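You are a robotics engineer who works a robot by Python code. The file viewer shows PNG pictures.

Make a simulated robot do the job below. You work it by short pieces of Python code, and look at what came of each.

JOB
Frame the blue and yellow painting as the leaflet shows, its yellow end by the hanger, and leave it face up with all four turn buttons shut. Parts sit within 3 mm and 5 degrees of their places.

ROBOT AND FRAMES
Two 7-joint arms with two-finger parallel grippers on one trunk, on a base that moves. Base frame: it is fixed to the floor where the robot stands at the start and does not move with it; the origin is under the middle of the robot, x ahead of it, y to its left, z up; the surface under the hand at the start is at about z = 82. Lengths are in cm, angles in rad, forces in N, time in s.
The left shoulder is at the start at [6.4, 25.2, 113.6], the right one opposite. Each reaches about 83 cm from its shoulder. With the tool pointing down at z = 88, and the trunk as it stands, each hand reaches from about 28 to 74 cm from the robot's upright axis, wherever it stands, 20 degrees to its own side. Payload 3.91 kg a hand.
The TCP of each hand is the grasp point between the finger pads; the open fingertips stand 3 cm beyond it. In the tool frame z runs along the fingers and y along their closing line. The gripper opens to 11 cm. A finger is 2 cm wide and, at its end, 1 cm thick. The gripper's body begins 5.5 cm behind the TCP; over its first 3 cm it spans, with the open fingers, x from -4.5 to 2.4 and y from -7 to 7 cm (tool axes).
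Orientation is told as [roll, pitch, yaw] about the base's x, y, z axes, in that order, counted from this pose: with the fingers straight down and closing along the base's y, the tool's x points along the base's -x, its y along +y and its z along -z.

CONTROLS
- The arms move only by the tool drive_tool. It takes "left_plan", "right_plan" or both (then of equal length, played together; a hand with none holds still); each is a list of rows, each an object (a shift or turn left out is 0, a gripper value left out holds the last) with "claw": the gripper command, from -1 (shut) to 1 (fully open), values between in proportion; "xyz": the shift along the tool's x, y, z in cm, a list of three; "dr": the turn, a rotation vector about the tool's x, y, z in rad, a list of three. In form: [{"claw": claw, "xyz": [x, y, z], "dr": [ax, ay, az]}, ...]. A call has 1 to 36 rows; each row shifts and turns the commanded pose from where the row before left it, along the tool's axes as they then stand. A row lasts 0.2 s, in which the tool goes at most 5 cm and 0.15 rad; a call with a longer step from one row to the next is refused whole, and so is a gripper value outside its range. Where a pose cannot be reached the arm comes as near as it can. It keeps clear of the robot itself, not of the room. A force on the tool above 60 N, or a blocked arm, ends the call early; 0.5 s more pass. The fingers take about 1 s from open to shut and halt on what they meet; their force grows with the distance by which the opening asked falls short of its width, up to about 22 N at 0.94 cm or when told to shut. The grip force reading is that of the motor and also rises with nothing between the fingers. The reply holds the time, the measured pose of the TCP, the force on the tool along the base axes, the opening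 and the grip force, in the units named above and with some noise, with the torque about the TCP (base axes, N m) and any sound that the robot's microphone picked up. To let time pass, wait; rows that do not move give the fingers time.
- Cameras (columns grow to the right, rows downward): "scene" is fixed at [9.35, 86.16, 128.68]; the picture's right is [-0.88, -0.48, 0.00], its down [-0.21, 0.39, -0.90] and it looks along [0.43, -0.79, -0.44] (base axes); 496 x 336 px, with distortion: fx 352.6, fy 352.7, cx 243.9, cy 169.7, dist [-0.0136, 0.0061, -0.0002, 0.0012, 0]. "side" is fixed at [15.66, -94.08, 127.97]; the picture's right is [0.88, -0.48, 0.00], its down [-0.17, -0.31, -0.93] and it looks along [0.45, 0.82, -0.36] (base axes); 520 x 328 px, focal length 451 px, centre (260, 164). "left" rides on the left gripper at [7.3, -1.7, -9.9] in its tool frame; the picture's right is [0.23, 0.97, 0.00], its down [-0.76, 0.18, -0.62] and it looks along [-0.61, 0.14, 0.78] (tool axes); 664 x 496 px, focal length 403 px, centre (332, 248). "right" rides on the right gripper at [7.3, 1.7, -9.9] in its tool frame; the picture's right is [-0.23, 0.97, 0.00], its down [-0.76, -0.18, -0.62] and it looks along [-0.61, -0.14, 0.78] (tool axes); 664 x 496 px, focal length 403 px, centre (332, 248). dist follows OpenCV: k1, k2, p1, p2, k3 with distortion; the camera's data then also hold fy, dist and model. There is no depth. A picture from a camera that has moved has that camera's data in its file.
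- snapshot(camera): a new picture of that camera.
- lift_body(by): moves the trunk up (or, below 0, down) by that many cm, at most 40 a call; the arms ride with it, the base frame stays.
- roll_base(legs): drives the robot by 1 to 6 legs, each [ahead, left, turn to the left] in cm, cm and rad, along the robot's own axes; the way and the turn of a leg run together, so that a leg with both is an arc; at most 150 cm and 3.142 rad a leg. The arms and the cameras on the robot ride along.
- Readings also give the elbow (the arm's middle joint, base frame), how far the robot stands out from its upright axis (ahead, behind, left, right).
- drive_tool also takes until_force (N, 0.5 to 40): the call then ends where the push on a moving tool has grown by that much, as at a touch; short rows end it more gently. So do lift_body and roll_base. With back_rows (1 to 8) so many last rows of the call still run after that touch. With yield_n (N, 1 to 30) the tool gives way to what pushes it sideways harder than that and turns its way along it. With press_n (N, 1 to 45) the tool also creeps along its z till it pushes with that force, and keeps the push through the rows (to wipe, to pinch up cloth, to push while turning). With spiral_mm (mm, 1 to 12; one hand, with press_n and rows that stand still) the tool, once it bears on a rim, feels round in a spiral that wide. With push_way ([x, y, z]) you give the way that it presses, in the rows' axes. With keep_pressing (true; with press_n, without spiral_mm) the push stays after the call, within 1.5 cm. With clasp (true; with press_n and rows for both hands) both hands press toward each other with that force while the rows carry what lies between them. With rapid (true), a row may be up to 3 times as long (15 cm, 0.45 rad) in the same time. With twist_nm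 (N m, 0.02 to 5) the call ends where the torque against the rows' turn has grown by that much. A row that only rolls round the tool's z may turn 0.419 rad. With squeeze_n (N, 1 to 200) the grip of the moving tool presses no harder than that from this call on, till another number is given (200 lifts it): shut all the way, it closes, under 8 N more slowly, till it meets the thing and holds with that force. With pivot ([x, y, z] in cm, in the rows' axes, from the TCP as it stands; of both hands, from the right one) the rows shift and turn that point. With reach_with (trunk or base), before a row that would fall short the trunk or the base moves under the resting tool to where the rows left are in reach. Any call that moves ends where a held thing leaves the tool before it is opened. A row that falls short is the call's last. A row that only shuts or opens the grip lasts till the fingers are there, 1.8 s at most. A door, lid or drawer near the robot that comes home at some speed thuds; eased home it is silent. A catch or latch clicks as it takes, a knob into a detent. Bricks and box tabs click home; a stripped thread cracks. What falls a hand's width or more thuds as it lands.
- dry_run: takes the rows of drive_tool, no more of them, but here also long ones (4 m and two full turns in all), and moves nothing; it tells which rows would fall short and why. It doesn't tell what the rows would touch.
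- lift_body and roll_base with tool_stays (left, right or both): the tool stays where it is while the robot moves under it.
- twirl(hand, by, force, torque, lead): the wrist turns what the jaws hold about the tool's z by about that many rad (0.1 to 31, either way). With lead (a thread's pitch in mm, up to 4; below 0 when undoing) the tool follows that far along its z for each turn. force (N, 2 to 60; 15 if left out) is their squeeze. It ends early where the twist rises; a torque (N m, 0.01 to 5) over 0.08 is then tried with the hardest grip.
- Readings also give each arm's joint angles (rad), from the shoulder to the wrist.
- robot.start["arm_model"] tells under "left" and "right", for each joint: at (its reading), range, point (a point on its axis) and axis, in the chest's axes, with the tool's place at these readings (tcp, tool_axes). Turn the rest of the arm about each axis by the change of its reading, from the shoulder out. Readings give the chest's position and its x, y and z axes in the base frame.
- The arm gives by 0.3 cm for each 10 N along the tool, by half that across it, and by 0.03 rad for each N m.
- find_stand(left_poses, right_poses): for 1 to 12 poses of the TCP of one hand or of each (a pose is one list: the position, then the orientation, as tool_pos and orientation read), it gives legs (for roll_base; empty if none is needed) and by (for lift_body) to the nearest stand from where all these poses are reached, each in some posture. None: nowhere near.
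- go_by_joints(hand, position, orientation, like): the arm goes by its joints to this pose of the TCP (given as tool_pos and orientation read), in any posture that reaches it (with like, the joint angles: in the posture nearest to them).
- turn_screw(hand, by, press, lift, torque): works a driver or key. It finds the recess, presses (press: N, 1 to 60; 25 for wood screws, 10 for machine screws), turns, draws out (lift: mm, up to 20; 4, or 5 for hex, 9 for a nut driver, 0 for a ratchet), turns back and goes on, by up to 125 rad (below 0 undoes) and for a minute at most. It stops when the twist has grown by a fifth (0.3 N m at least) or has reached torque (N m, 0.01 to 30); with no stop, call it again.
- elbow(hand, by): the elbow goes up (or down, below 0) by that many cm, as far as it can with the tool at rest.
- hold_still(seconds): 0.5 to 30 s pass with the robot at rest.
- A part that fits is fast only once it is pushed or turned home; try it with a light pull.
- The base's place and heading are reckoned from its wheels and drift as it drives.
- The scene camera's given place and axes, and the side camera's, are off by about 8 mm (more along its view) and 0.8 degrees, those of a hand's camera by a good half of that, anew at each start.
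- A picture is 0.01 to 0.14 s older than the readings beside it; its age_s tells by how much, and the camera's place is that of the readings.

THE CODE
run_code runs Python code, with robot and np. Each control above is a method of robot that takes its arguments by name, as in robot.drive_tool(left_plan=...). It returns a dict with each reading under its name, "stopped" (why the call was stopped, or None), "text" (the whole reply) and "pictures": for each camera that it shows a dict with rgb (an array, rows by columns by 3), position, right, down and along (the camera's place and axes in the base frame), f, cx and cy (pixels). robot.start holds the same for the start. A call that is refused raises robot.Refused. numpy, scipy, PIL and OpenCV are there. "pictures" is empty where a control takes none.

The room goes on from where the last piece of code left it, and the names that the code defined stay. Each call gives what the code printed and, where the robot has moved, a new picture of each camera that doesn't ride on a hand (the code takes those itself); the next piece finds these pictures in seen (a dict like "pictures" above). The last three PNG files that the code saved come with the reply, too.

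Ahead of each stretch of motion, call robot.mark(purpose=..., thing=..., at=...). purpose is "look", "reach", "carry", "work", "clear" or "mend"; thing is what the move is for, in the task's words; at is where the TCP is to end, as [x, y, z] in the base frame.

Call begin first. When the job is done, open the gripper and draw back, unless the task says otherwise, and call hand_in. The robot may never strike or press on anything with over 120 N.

Request:
begin()

```text
The code runs in /workdir/runs/start0.
t: 0.0
left_tool_pos: [33.67, 30.93, 111.66]
left_orientation: [-0.001, 0.0, 0.001]
left_contact_force: [0.7, 0.3, -0.4]
left_moment: [0.02, 0.02, 0.0]
left_finger_gap: 11.0
left_grip_force: 0.0
left_joint angles: [0.227, 2.061, 0.67, 2.264, 2.18, -1.543, 0.909]
left_elbow: [12.82, 53.51, 129.74]
right_tool_pos: [49.7, -2.87, 109.92]
right_orientation: [-0.001, 0.0, 0.001]
right_contact_force: [-0.1, 0.0, 0.2]
right_moment: [0.0, -0.01, -0.01]
right_finger_gap: 11.0
right_grip_force: 0.1
right_joint angles: [2.178, 0.23, -1.292, 1.491, -1.456, 1.888, -1.845]
right_elbow: [38.71, -30.01, 118.92]
trunk travel left (down, up): [-40.0, 11.5]
robot x, y, heading: [0.14, 0.2, 0.005]
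stands out: [54.3, 29.1, 61.5, 37.1]
chest position: [4.74, 0.02, 114.53]
chest axes: [[0.8924, 0.0, -0.4513], [0.0, 1.0, 0.0], [0.4513, 0.0, 0.8924]]
at 0 s; pictures: scene, side
```

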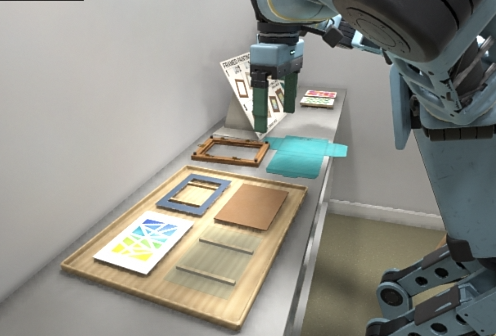

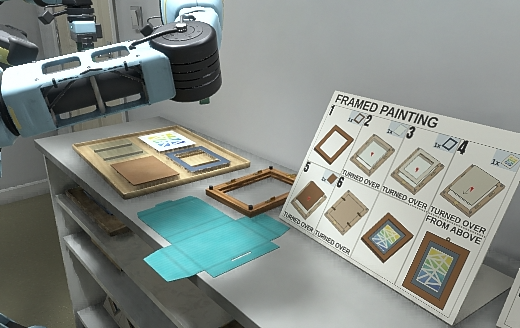

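```python
from PIL import Image
import cv2
print(robot.start.keys())
P={}
for c in ['scene','side','left','right']:
    r=robot.snapshot(camera=c)
    P[c]=r['pictures'][c]
    print(c,{k:v for k,v in P[c].items() if k!='rgb'})
def save(p,name,s=2,box=None):
    im=Image.fromarray(p['rgb'] if isinstance(p,dict) else p)
    if box: im=im.crop(box)
    im=im.resize((int(im.width*s),int(im.height*s)),Image.LANCZOS); im.save(name)
save(P['left'],'l.png',1.6);save(P['right'],'r.png',1.6);save(P['side'],'s.png',4,(270,80,520,328))
print(robot.start['arm_model'])
```

```text
dict_keys(['stopped', 'text', 't', 'left_tool_pos', 'left_orientation', 'left_contact_force', 'left_moment', 'left_finger_gap', 'left_grip_force', 'left_joint angles', 'left_elbow', 'right_tool_pos', 'right_orientation', 'right_contact_force', 'right_moment', 'right_finger_gap', 'right_grip_force', 'right_joint angles', 'right_elbow', 'trunk travel left (down, up)', 'robot x, y, heading', 'stands out', 'chest position', 'chest axes', 'pictures', 'arm_model'])
scene {'position': array([  9.35,  86.16, 128.68]), 'right': array([-0.8785, -0.4777,  0.    ]), 'down': array([-0.2095,  0.3852, -0.8987]), 'along': array([ 0.4294, -0.7895, -0.4385]), 'f': 352.6, 'cx': 243.9, 'cy': 169.7, 'fy': 352.7, 'dist': array([-0.0136,  0.0061, -0.0002,  0.0012,  0.    ]), 'model': 'radial', 'age_s': 0.03}
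side {'position': array([ 15.66, -94.08, 127.97]), 'right': array([ 0.8772, -0.4801,  0.    ]), 'down': array([-0.1706, -0.3118, -0.9347]), 'along': array([ 0.4487,  0.82  , -0.3554]), 'f': 450.6, 'cx': 260.0, 'cy': 164.0, 'age_s': 0.018}
left {'position': array([ 26.45,  29.31, 121.51]), 'right': array([-2.278e-01,  9.737e-01, -6.000e-04]), 'down': array([0.7611, 0.1784, 0.6236]), 'along': array([ 0.6073,  0.1416, -0.7818]), 'f': 402.8, 'cx': 332.0, 'cy': 248.0, 'age_s': 0.046}
right {'position': array([ 42.35,  -1.13, 119.89]), 'right': array([2.264e-01, 9.741e-01, 6.000e-04]), 'down': array([ 0.761 , -0.1772,  0.6241]), 'along': array([ 0.6081, -0.1408, -0.7813]), 'f': 402.8, 'cx': 332.0, 'cy': 248.0, 'age_s': 0.041}
{'left': {'at': [0.22619, 2.06176, 0.66986, 2.26282, 2.17957, -1.5427, 0.91001], 'range': [[-1.15192, 2.96706], [-0.40143, 2.56563], [-2.56563, 2.56563], [0.03491, 2.51327], [-2.86234, 2.86234], [-2.00713, 2.00713], [-3.00197, 3.00197]], 'point': [[2.0, 18.2, 0.0], [2.0, 25.2, 0.0], [0.94, 34.0, 4.59], [0.4, 53.67, 17.42], [6.9, 47.4, 22.33], [18.62, 30.93, 27.61], [21.11, 30.93, 22.7]], 'axis': [[0.0, -1.0, 0.0], [0.9745, 0.0, 0.2243], [0.1058, -0.8818, -0.4595], [0.7601, 0.3697, -0.5344], [-0.5611, 0.7881, -0.2529], [-0.7035, -0.6151, -0.356], [-0.4518, 0.0003, 0.8921]], 'slides': [False, False, False, False, False, False, False], 'tcp': [27.21, 30.93, 10.66], 'tool_axes': [[-0.8921, -0.0017, -0.4518], [-0.0013, 1.0, -0.001], [0.4518, -0.0003, -0.8921]]}, 'right': {'at': [2.17765, 0.23091, -1.29224, 1.48981, -1.45578, 1.88862, -1.84551], 'range': [[-1.15192, 2.96706], [-0.40143, 2.56563], [-2.56563, 2.56563], [0.03491, 2.51327], [-2.86234, 2.86234], [-2.00713, 2.00713], [-3.00197, 3.00197]], 'point': [[2.0, -18.2, 0.0], [2.0, -25.2, 0.0], [9.98, -27.48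, 5.54], [28.68, -30.01, 19.53], [31.94, -21.93, 24.99], [33.79, -2.83, 33.24], [36.28, -2.83, 28.34]], 'axis': [[0.0, -1.0, 0.0], [0.5703, 0.0, -0.8214], [0.7996, -0.2288, 0.5552], [-0.6, -0.2676, 0.7539], [0.0886, 0.9144, 0.3951], [-0.8587, 0.2711, -0.4349], [0.4518, 0.0, -0.8921]], 'slides': [False, False, False, False, False, False, False], 'tcp': [42.37, -2.83, 16.29], 'tool_axes': [[-0.8921, -0.0001, -0.4518], [-0.0001, 1.0, -0.0001], [0.4518, 0.0, -0.8921]]}}
at 0 s; pictures: l.png, r.png, s.png
```

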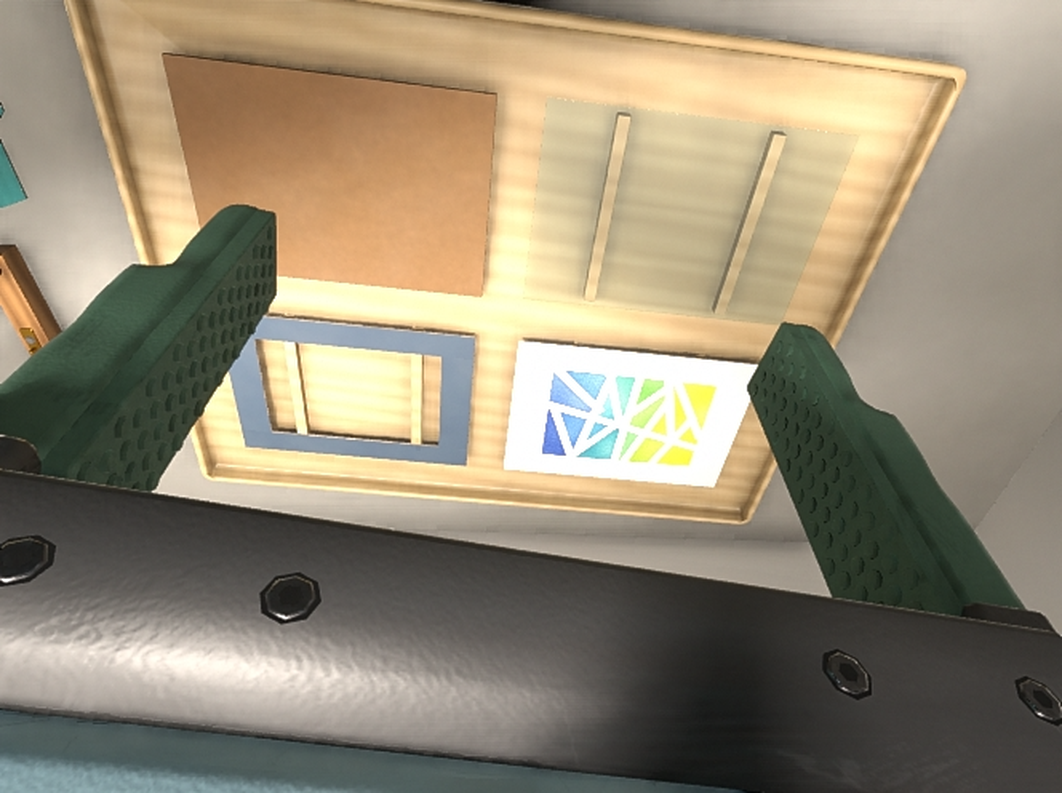

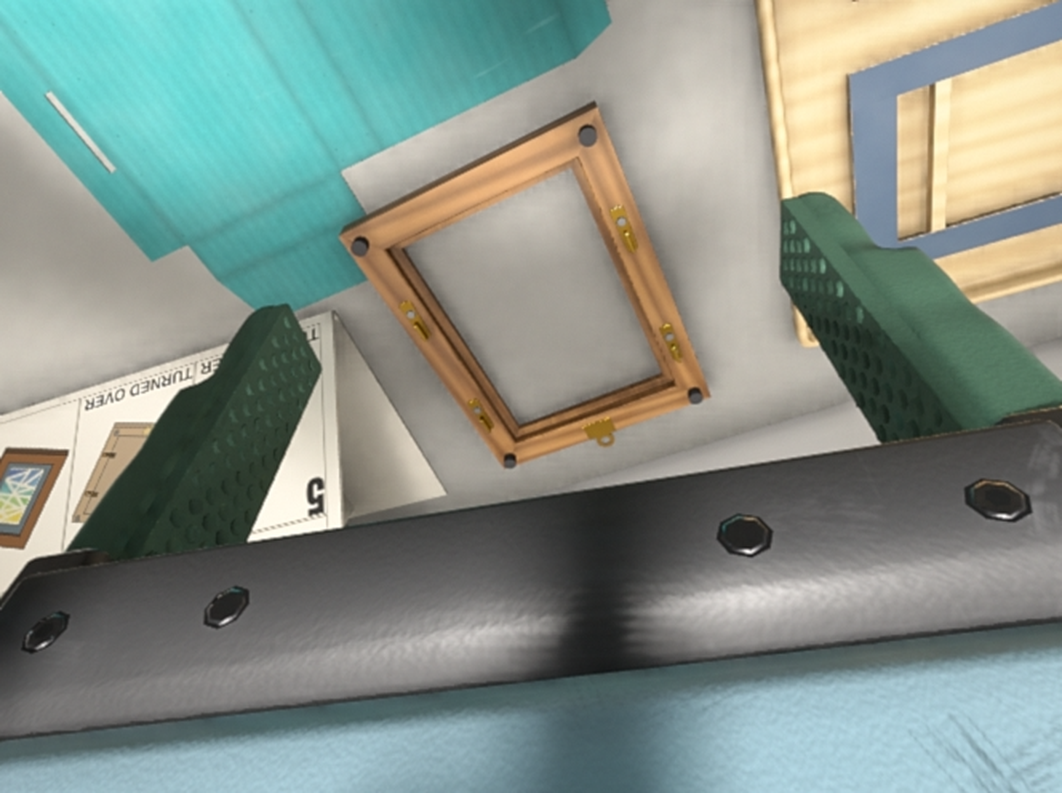

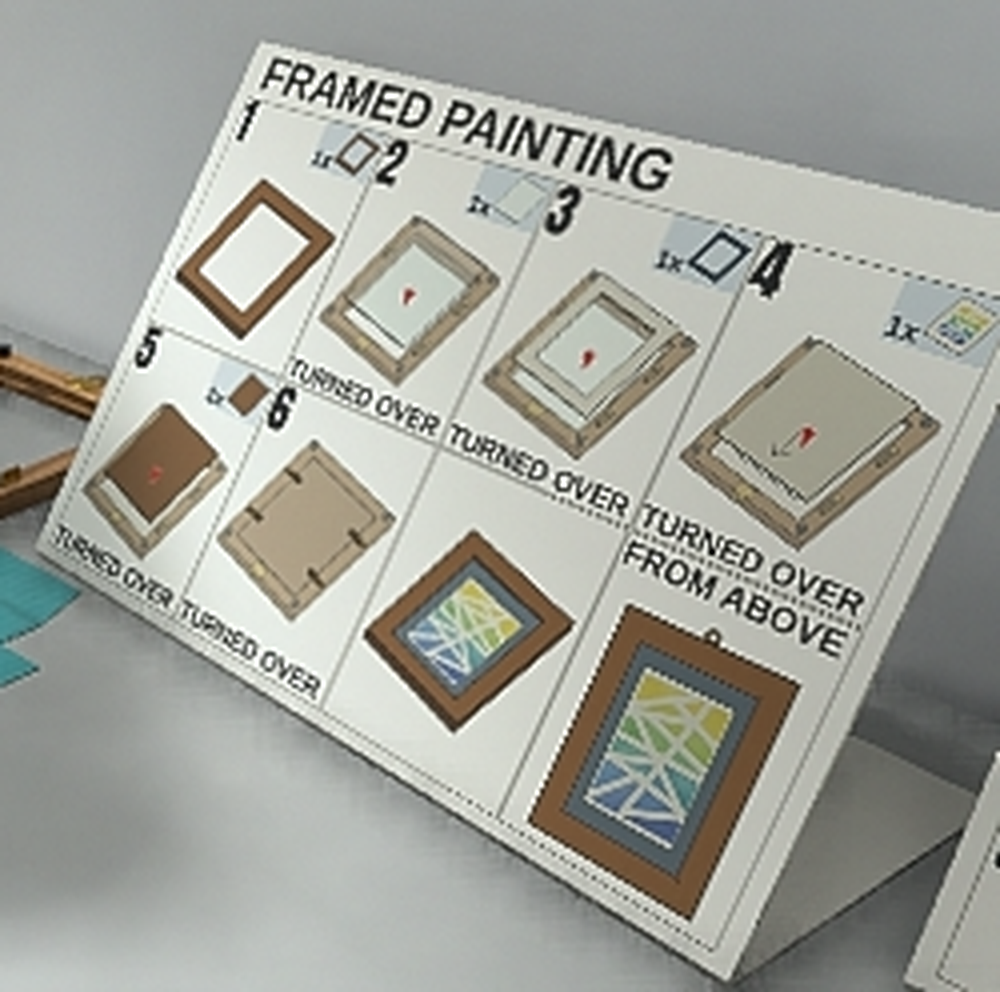

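```python
def snap(c,n=1):
    ims=[];
    for i in range(n):
        p=robot.snapshot(camera=c)['pictures'][c]; ims.append(p['rgb'].astype(float))
    p=dict(p); p['rgb']=np.clip(np.mean(ims,0)+.5,0,255).astype(np.uint8); return p
P={c:snap(c,6) for c in ['scene','side','left','right']}
P0=dict(P)
def ray(p,u,v):
    if 'dist' in p:
        K=np.array([[p['f'],0,p['cx']],[0,p['fy'],p['cy']],[0,0,1]])
        x,y=cv2.undistortPoints(np.array([[[u,v]]],float),K,p['dist'])[0,0]
    else: x,y=(u-p['cx'])/p['f'],(v-p['cy'])/p['f']
    d=p['along']+x*p['right']+y*p['down']; return d/np.linalg.norm(d)
def onz(p,u,v,z):
    d=ray(p,u,v); return p['position']+d*(z-p['position'][2])/d[2]
def proj(p,X):
    X=np.asarray(X,float)-p['position']; z=X@p['along']; x=X@p['right']/z; y=X@p['down']/z
    if 'dist' in p:
        k1,k2,p1,p2,k3=p['dist']; r2=x*x+y*y; g=1+k1*r2+k2*r2*r2
        x,y=x*g+2*p1*x*y+p2*(r2+2*x*x), y*g+p1*(r2+2*y*y)+2*p2*x*y
    return np.stack([p['cx']+p['f']*x,p['cy']+p.get('fy',p['f'])*y],-1)
def tri(obs):
    A=np.zeros((3,3));b=np.zeros(3)
    for p,u,v in obs:
        d=ray(p,u,v);M=np.eye(3)-np.outer(d,d);A+=M;b+=M@p['position']
    X=np.linalg.solve(A,b)
    return X,[np.round(proj(p,X)-[u,v],1) for p,u,v in obs]
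def ortho(p,z,x0,x1,y0,y1,s=20,name=None,grid=True):
    xs=np.arange(x1,x0,-1/s);ys=np.arange(y1,y0,-1/s)
    G=np.stack(list(np.meshgrid(xs,ys,indexing='ij'))+[np.full((len(xs),len(ys)),z)],-1)
    uv=proj(p,G).astype(np.float32)
    im=cv2.remap(p['rgb'],uv[...,0],uv[...,1],cv2.INTER_CUBIC)
    if grid:
        for x in range(int(np.ceil(x0)),int(x1)+1):
            r=int((x1-x)*s); cv2.line(im,(0,r),(14 if x%5==0 else 6,r),(255,0,0),1)
            if x%5==0: cv2.putText(im,str(x),(16,r+4),0,.45,(255,0,0),1)
        for y in range(int(np.ceil(y0)),int(y1)+1):
            c=int((y1-y)*s); cv2.line(im,(c,0),(c,14 if y%5==0 else 6),(255,0,0),1)
            if y%5==0: cv2.putText(im,str(y),(c-8,28),0,.45,(255,0,0),1)
        for x in range(int(np.ceil(x0/5))*5,int(x1)+1,5):
            for y in range(int(np.ceil(y0/5))*5,int(y1)+1,5):
                cv2.drawMarker(im,(int((y1-y)*s),int((x1-x)*s)),(255,0,0),0,7,1)
    if name: Image.fromarray(im).save(name)
    return im
np.set_printoptions(precision=3,suppress=True)
save(P['scene'],'a.png',4,(50,120,360,336))
save(P['side'],'b.png',5,(60,115,310,290))
ortho(P['left'],84,25,75,5,65,18,'c.png');
print(robot.snapshot(camera='left')['t'])
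```

```text
Traceback (most recent call last):
  File "code2", line 49, in <module>
    print(robot.snapshot(camera='left')['t'])
          ~~~~~~~~~~~~~~~~~~~~~~~~~~~~~^^^^^
KeyError: 't'
at 0 s; pictures: a.png, b.png, c.png
```

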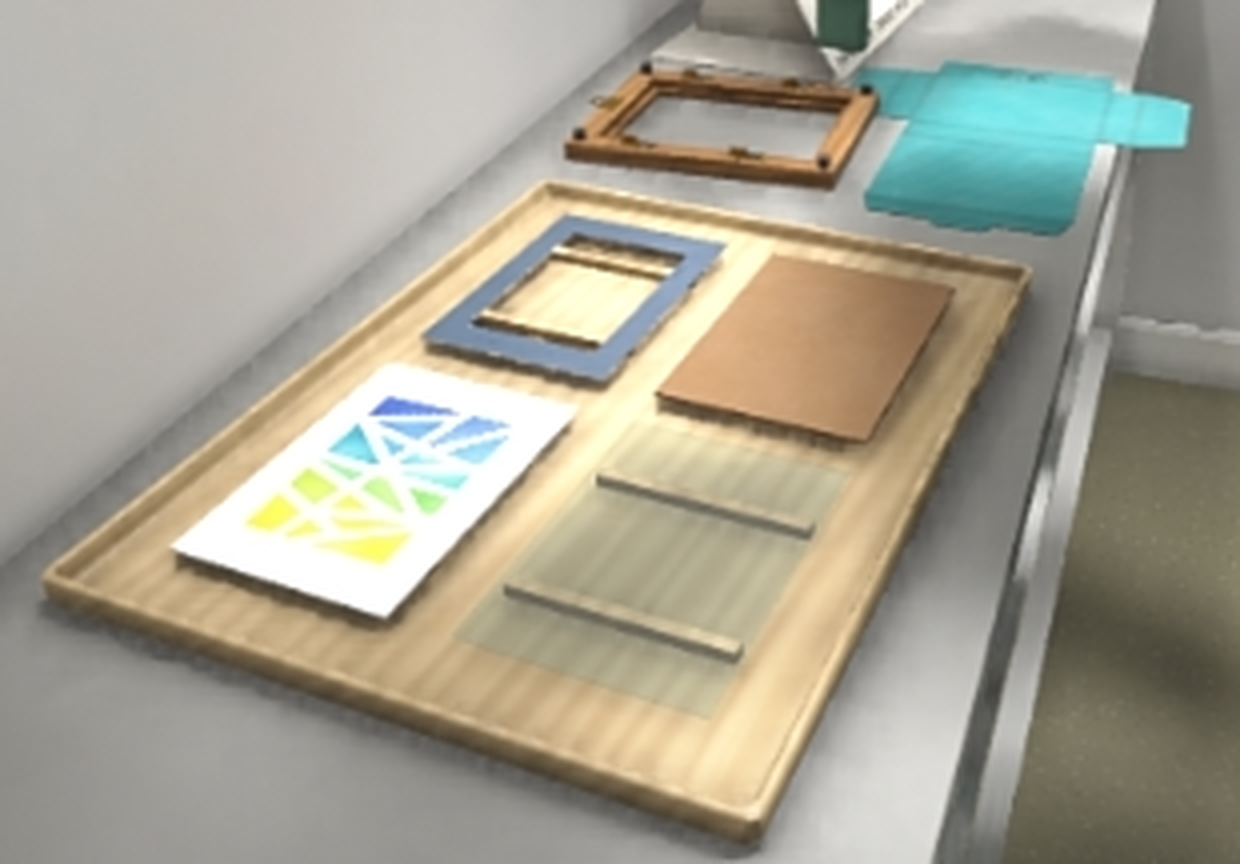

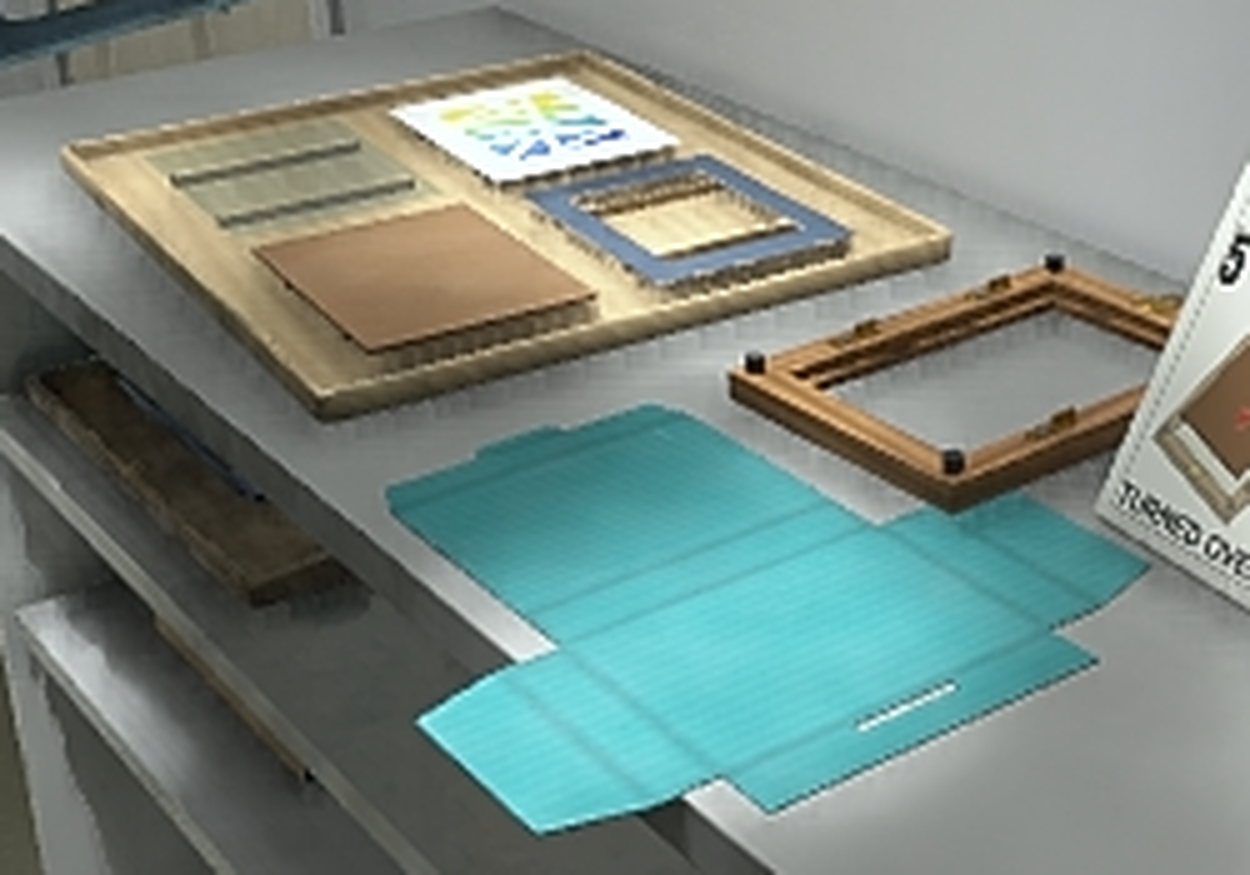

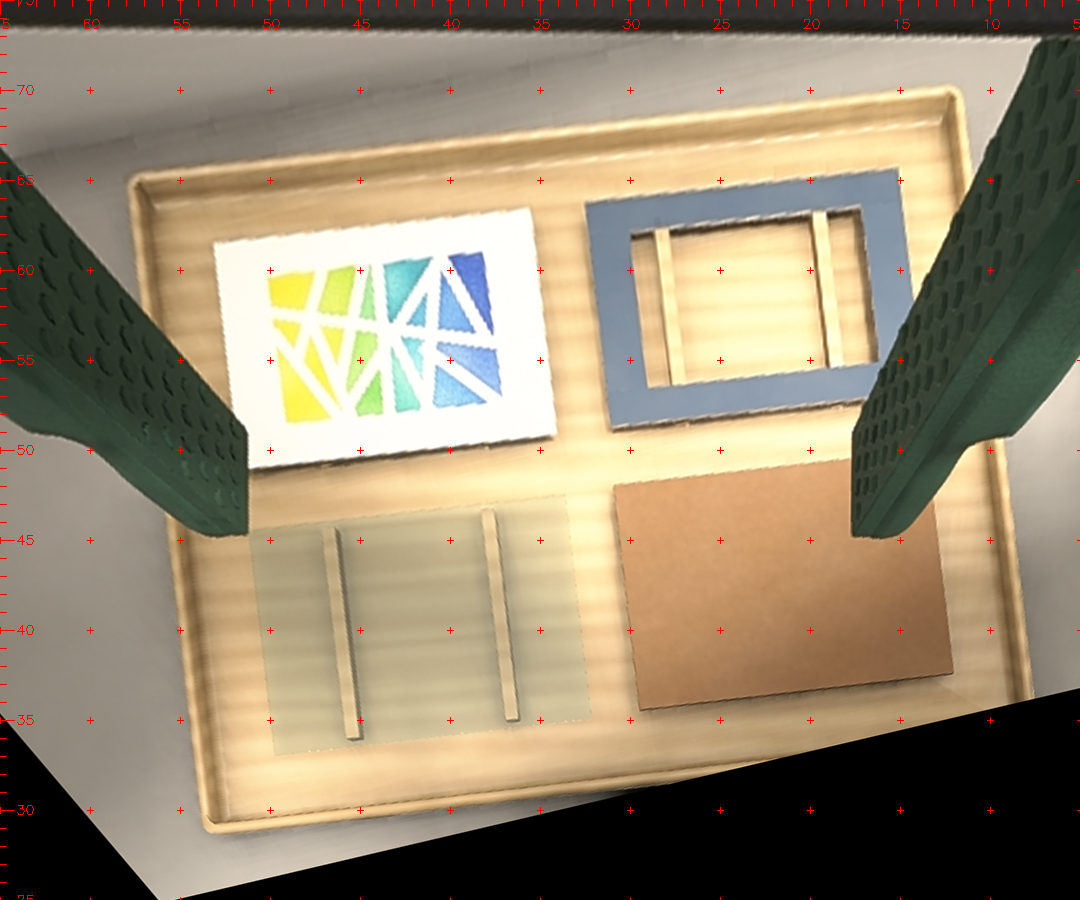

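```python
def zoom(p,box,s,name,pts=None):
    im=Image.fromarray(p['rgb']).crop(box); im=np.array(im.resize((im.width*s,im.height*s),Image.BICUBIC))
    for u in range((box[0]+9)//10*10,box[2],10):
        c=int((u-box[0]+.5)*s); cv2.line(im,(c,0),(c,8),(255,0,0),1)
        if u%20==0 or s>5: cv2.putText(im,str(u),(c-12,20),0,.4,(255,0,0),1)
    for v in range((box[1]+9)//10*10,box[3],10):
        c=int((v-box[1]+.5)*s); cv2.line(im,(0,c),(8,c),(255,0,0),1)
        if v%20==0 or s>5: cv2.putText(im,str(v),(10,c+4),0,.4,(255,0,0),1)
    if pts is not None:
        for u,v in pts: cv2.drawMarker(im,(int((u-box[0]+.5)*s),int((v-box[1]+.5)*s)),(255,0,255),0,9,1)
    Image.fromarray(im).save(name)
zoom(P['right'],(200,50,460,300),4,'a.png')
ortho(P['right'],83.6,40,82,-25,25,22,'b.png')
zoom(P['left'],(300,20,620,240),4,'c.png')
```

```text
at 0 s; pictures: a.png, b.png, c.png
```

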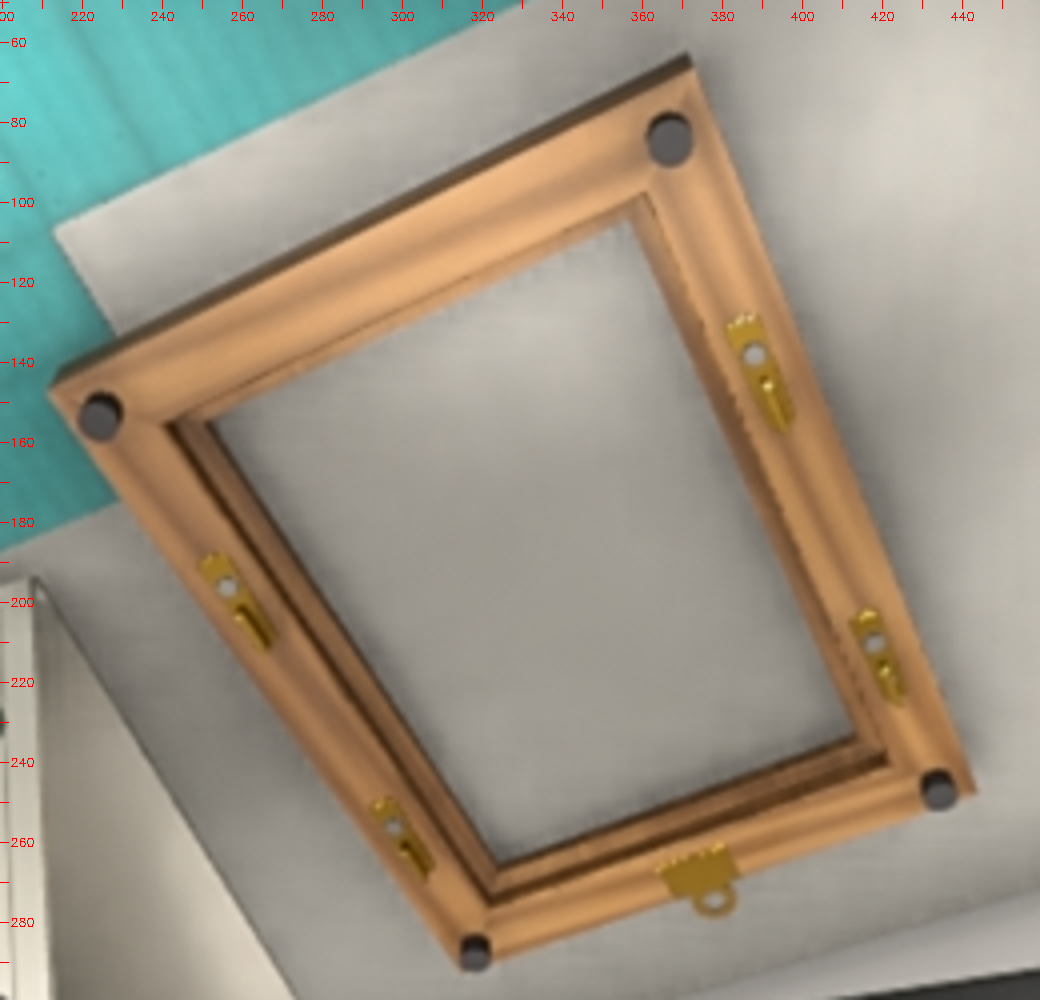

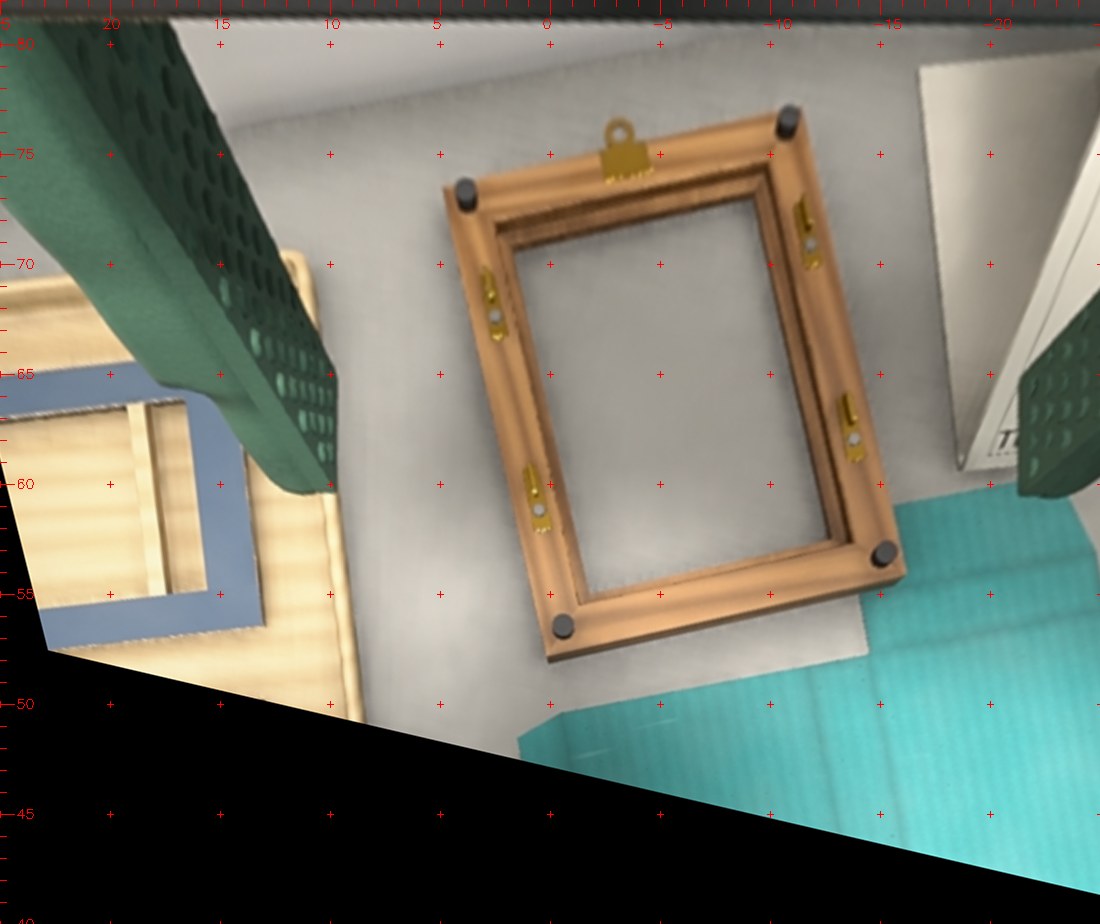

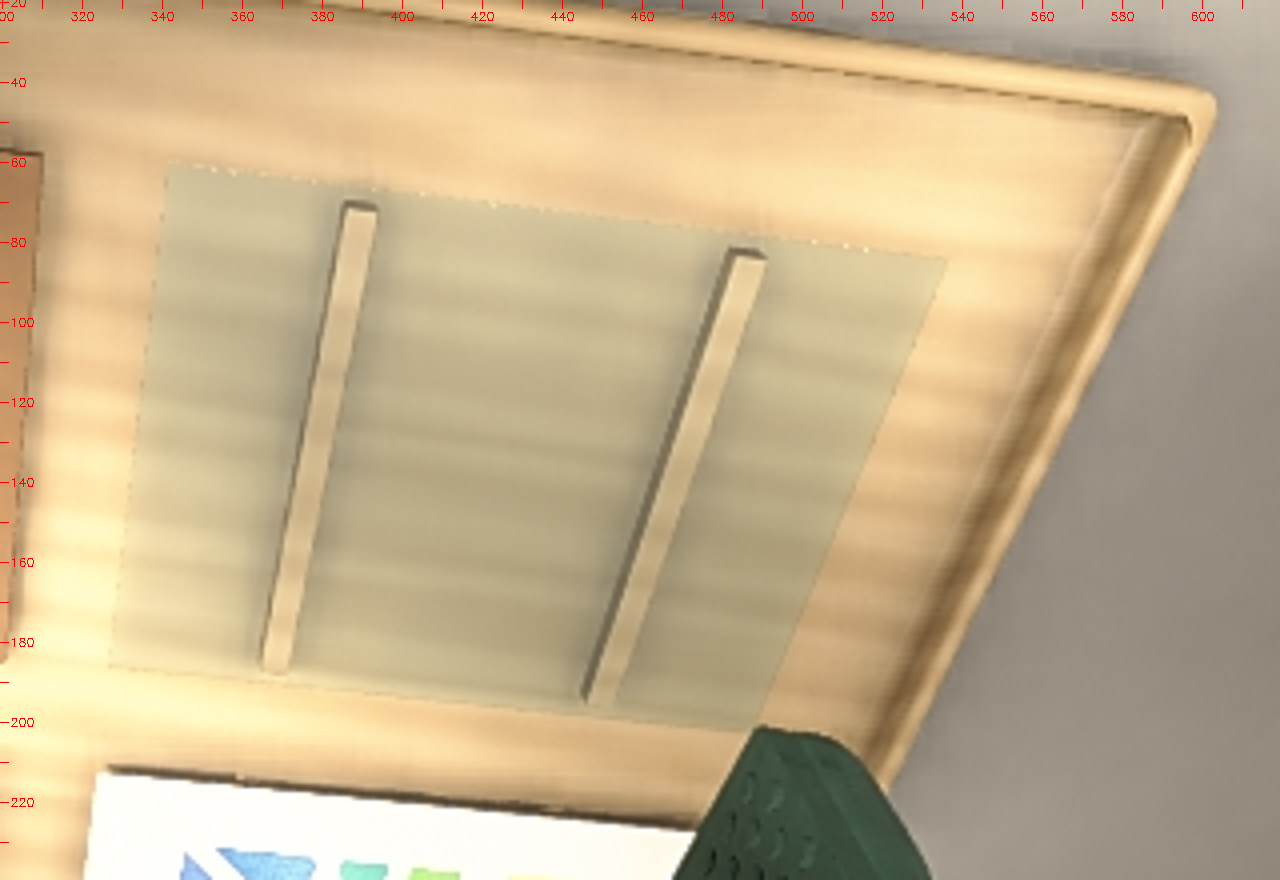

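```python
zoom(P['left'],(90,20,350,320),4,'a.png')
zoom(P['left'],(300,190,520,340),5,'b.png')
zoom(P['right'],(460,0,664,230),5,'c.png')
```

```text
at 0 s; pictures: a.png, b.png, c.png
```

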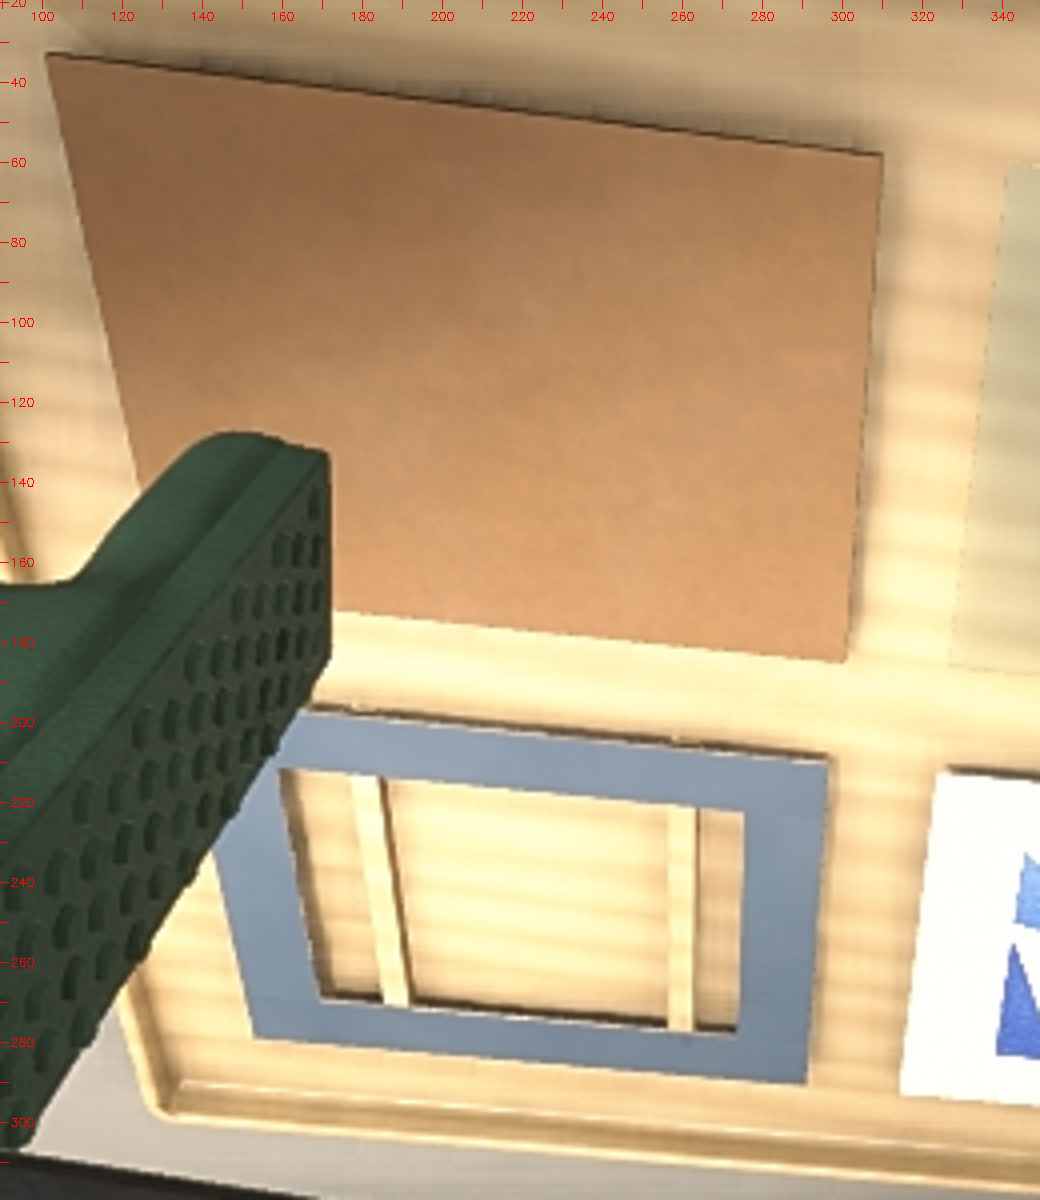

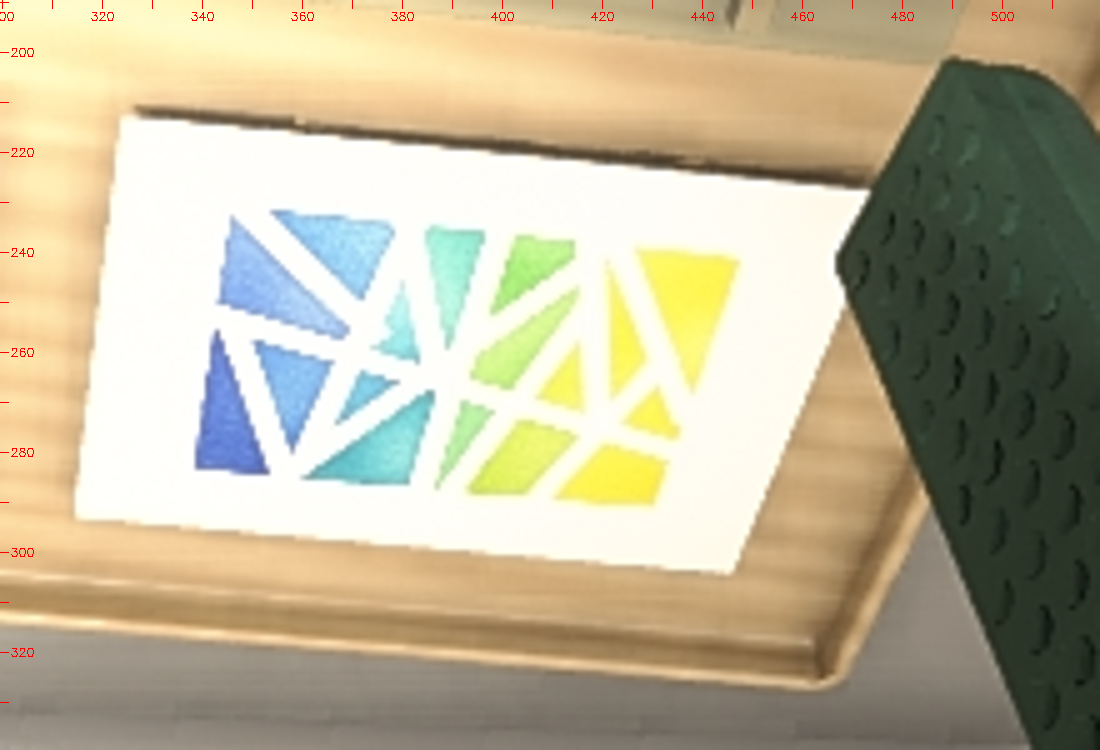

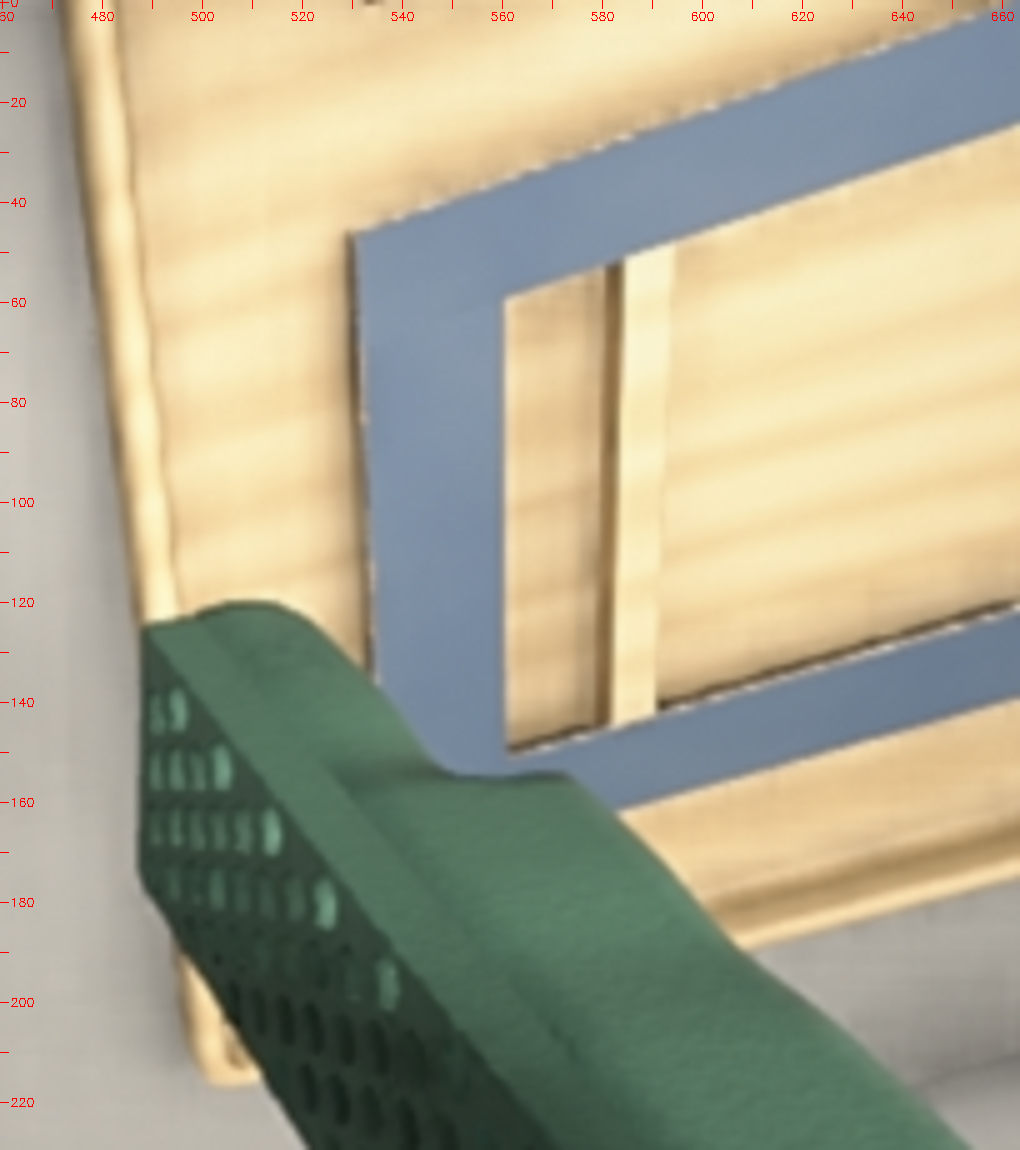

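```python
zoom(P['scene'],(140,130,320,240),8,'a.png')
zoom(P['scene'],(55,200,280,336),6,'b.png')
zoom(P['side'],(65,118,305,225),6,'c.png')
```

```text
at 0 s; pictures: a.png, b.png, c.png
```

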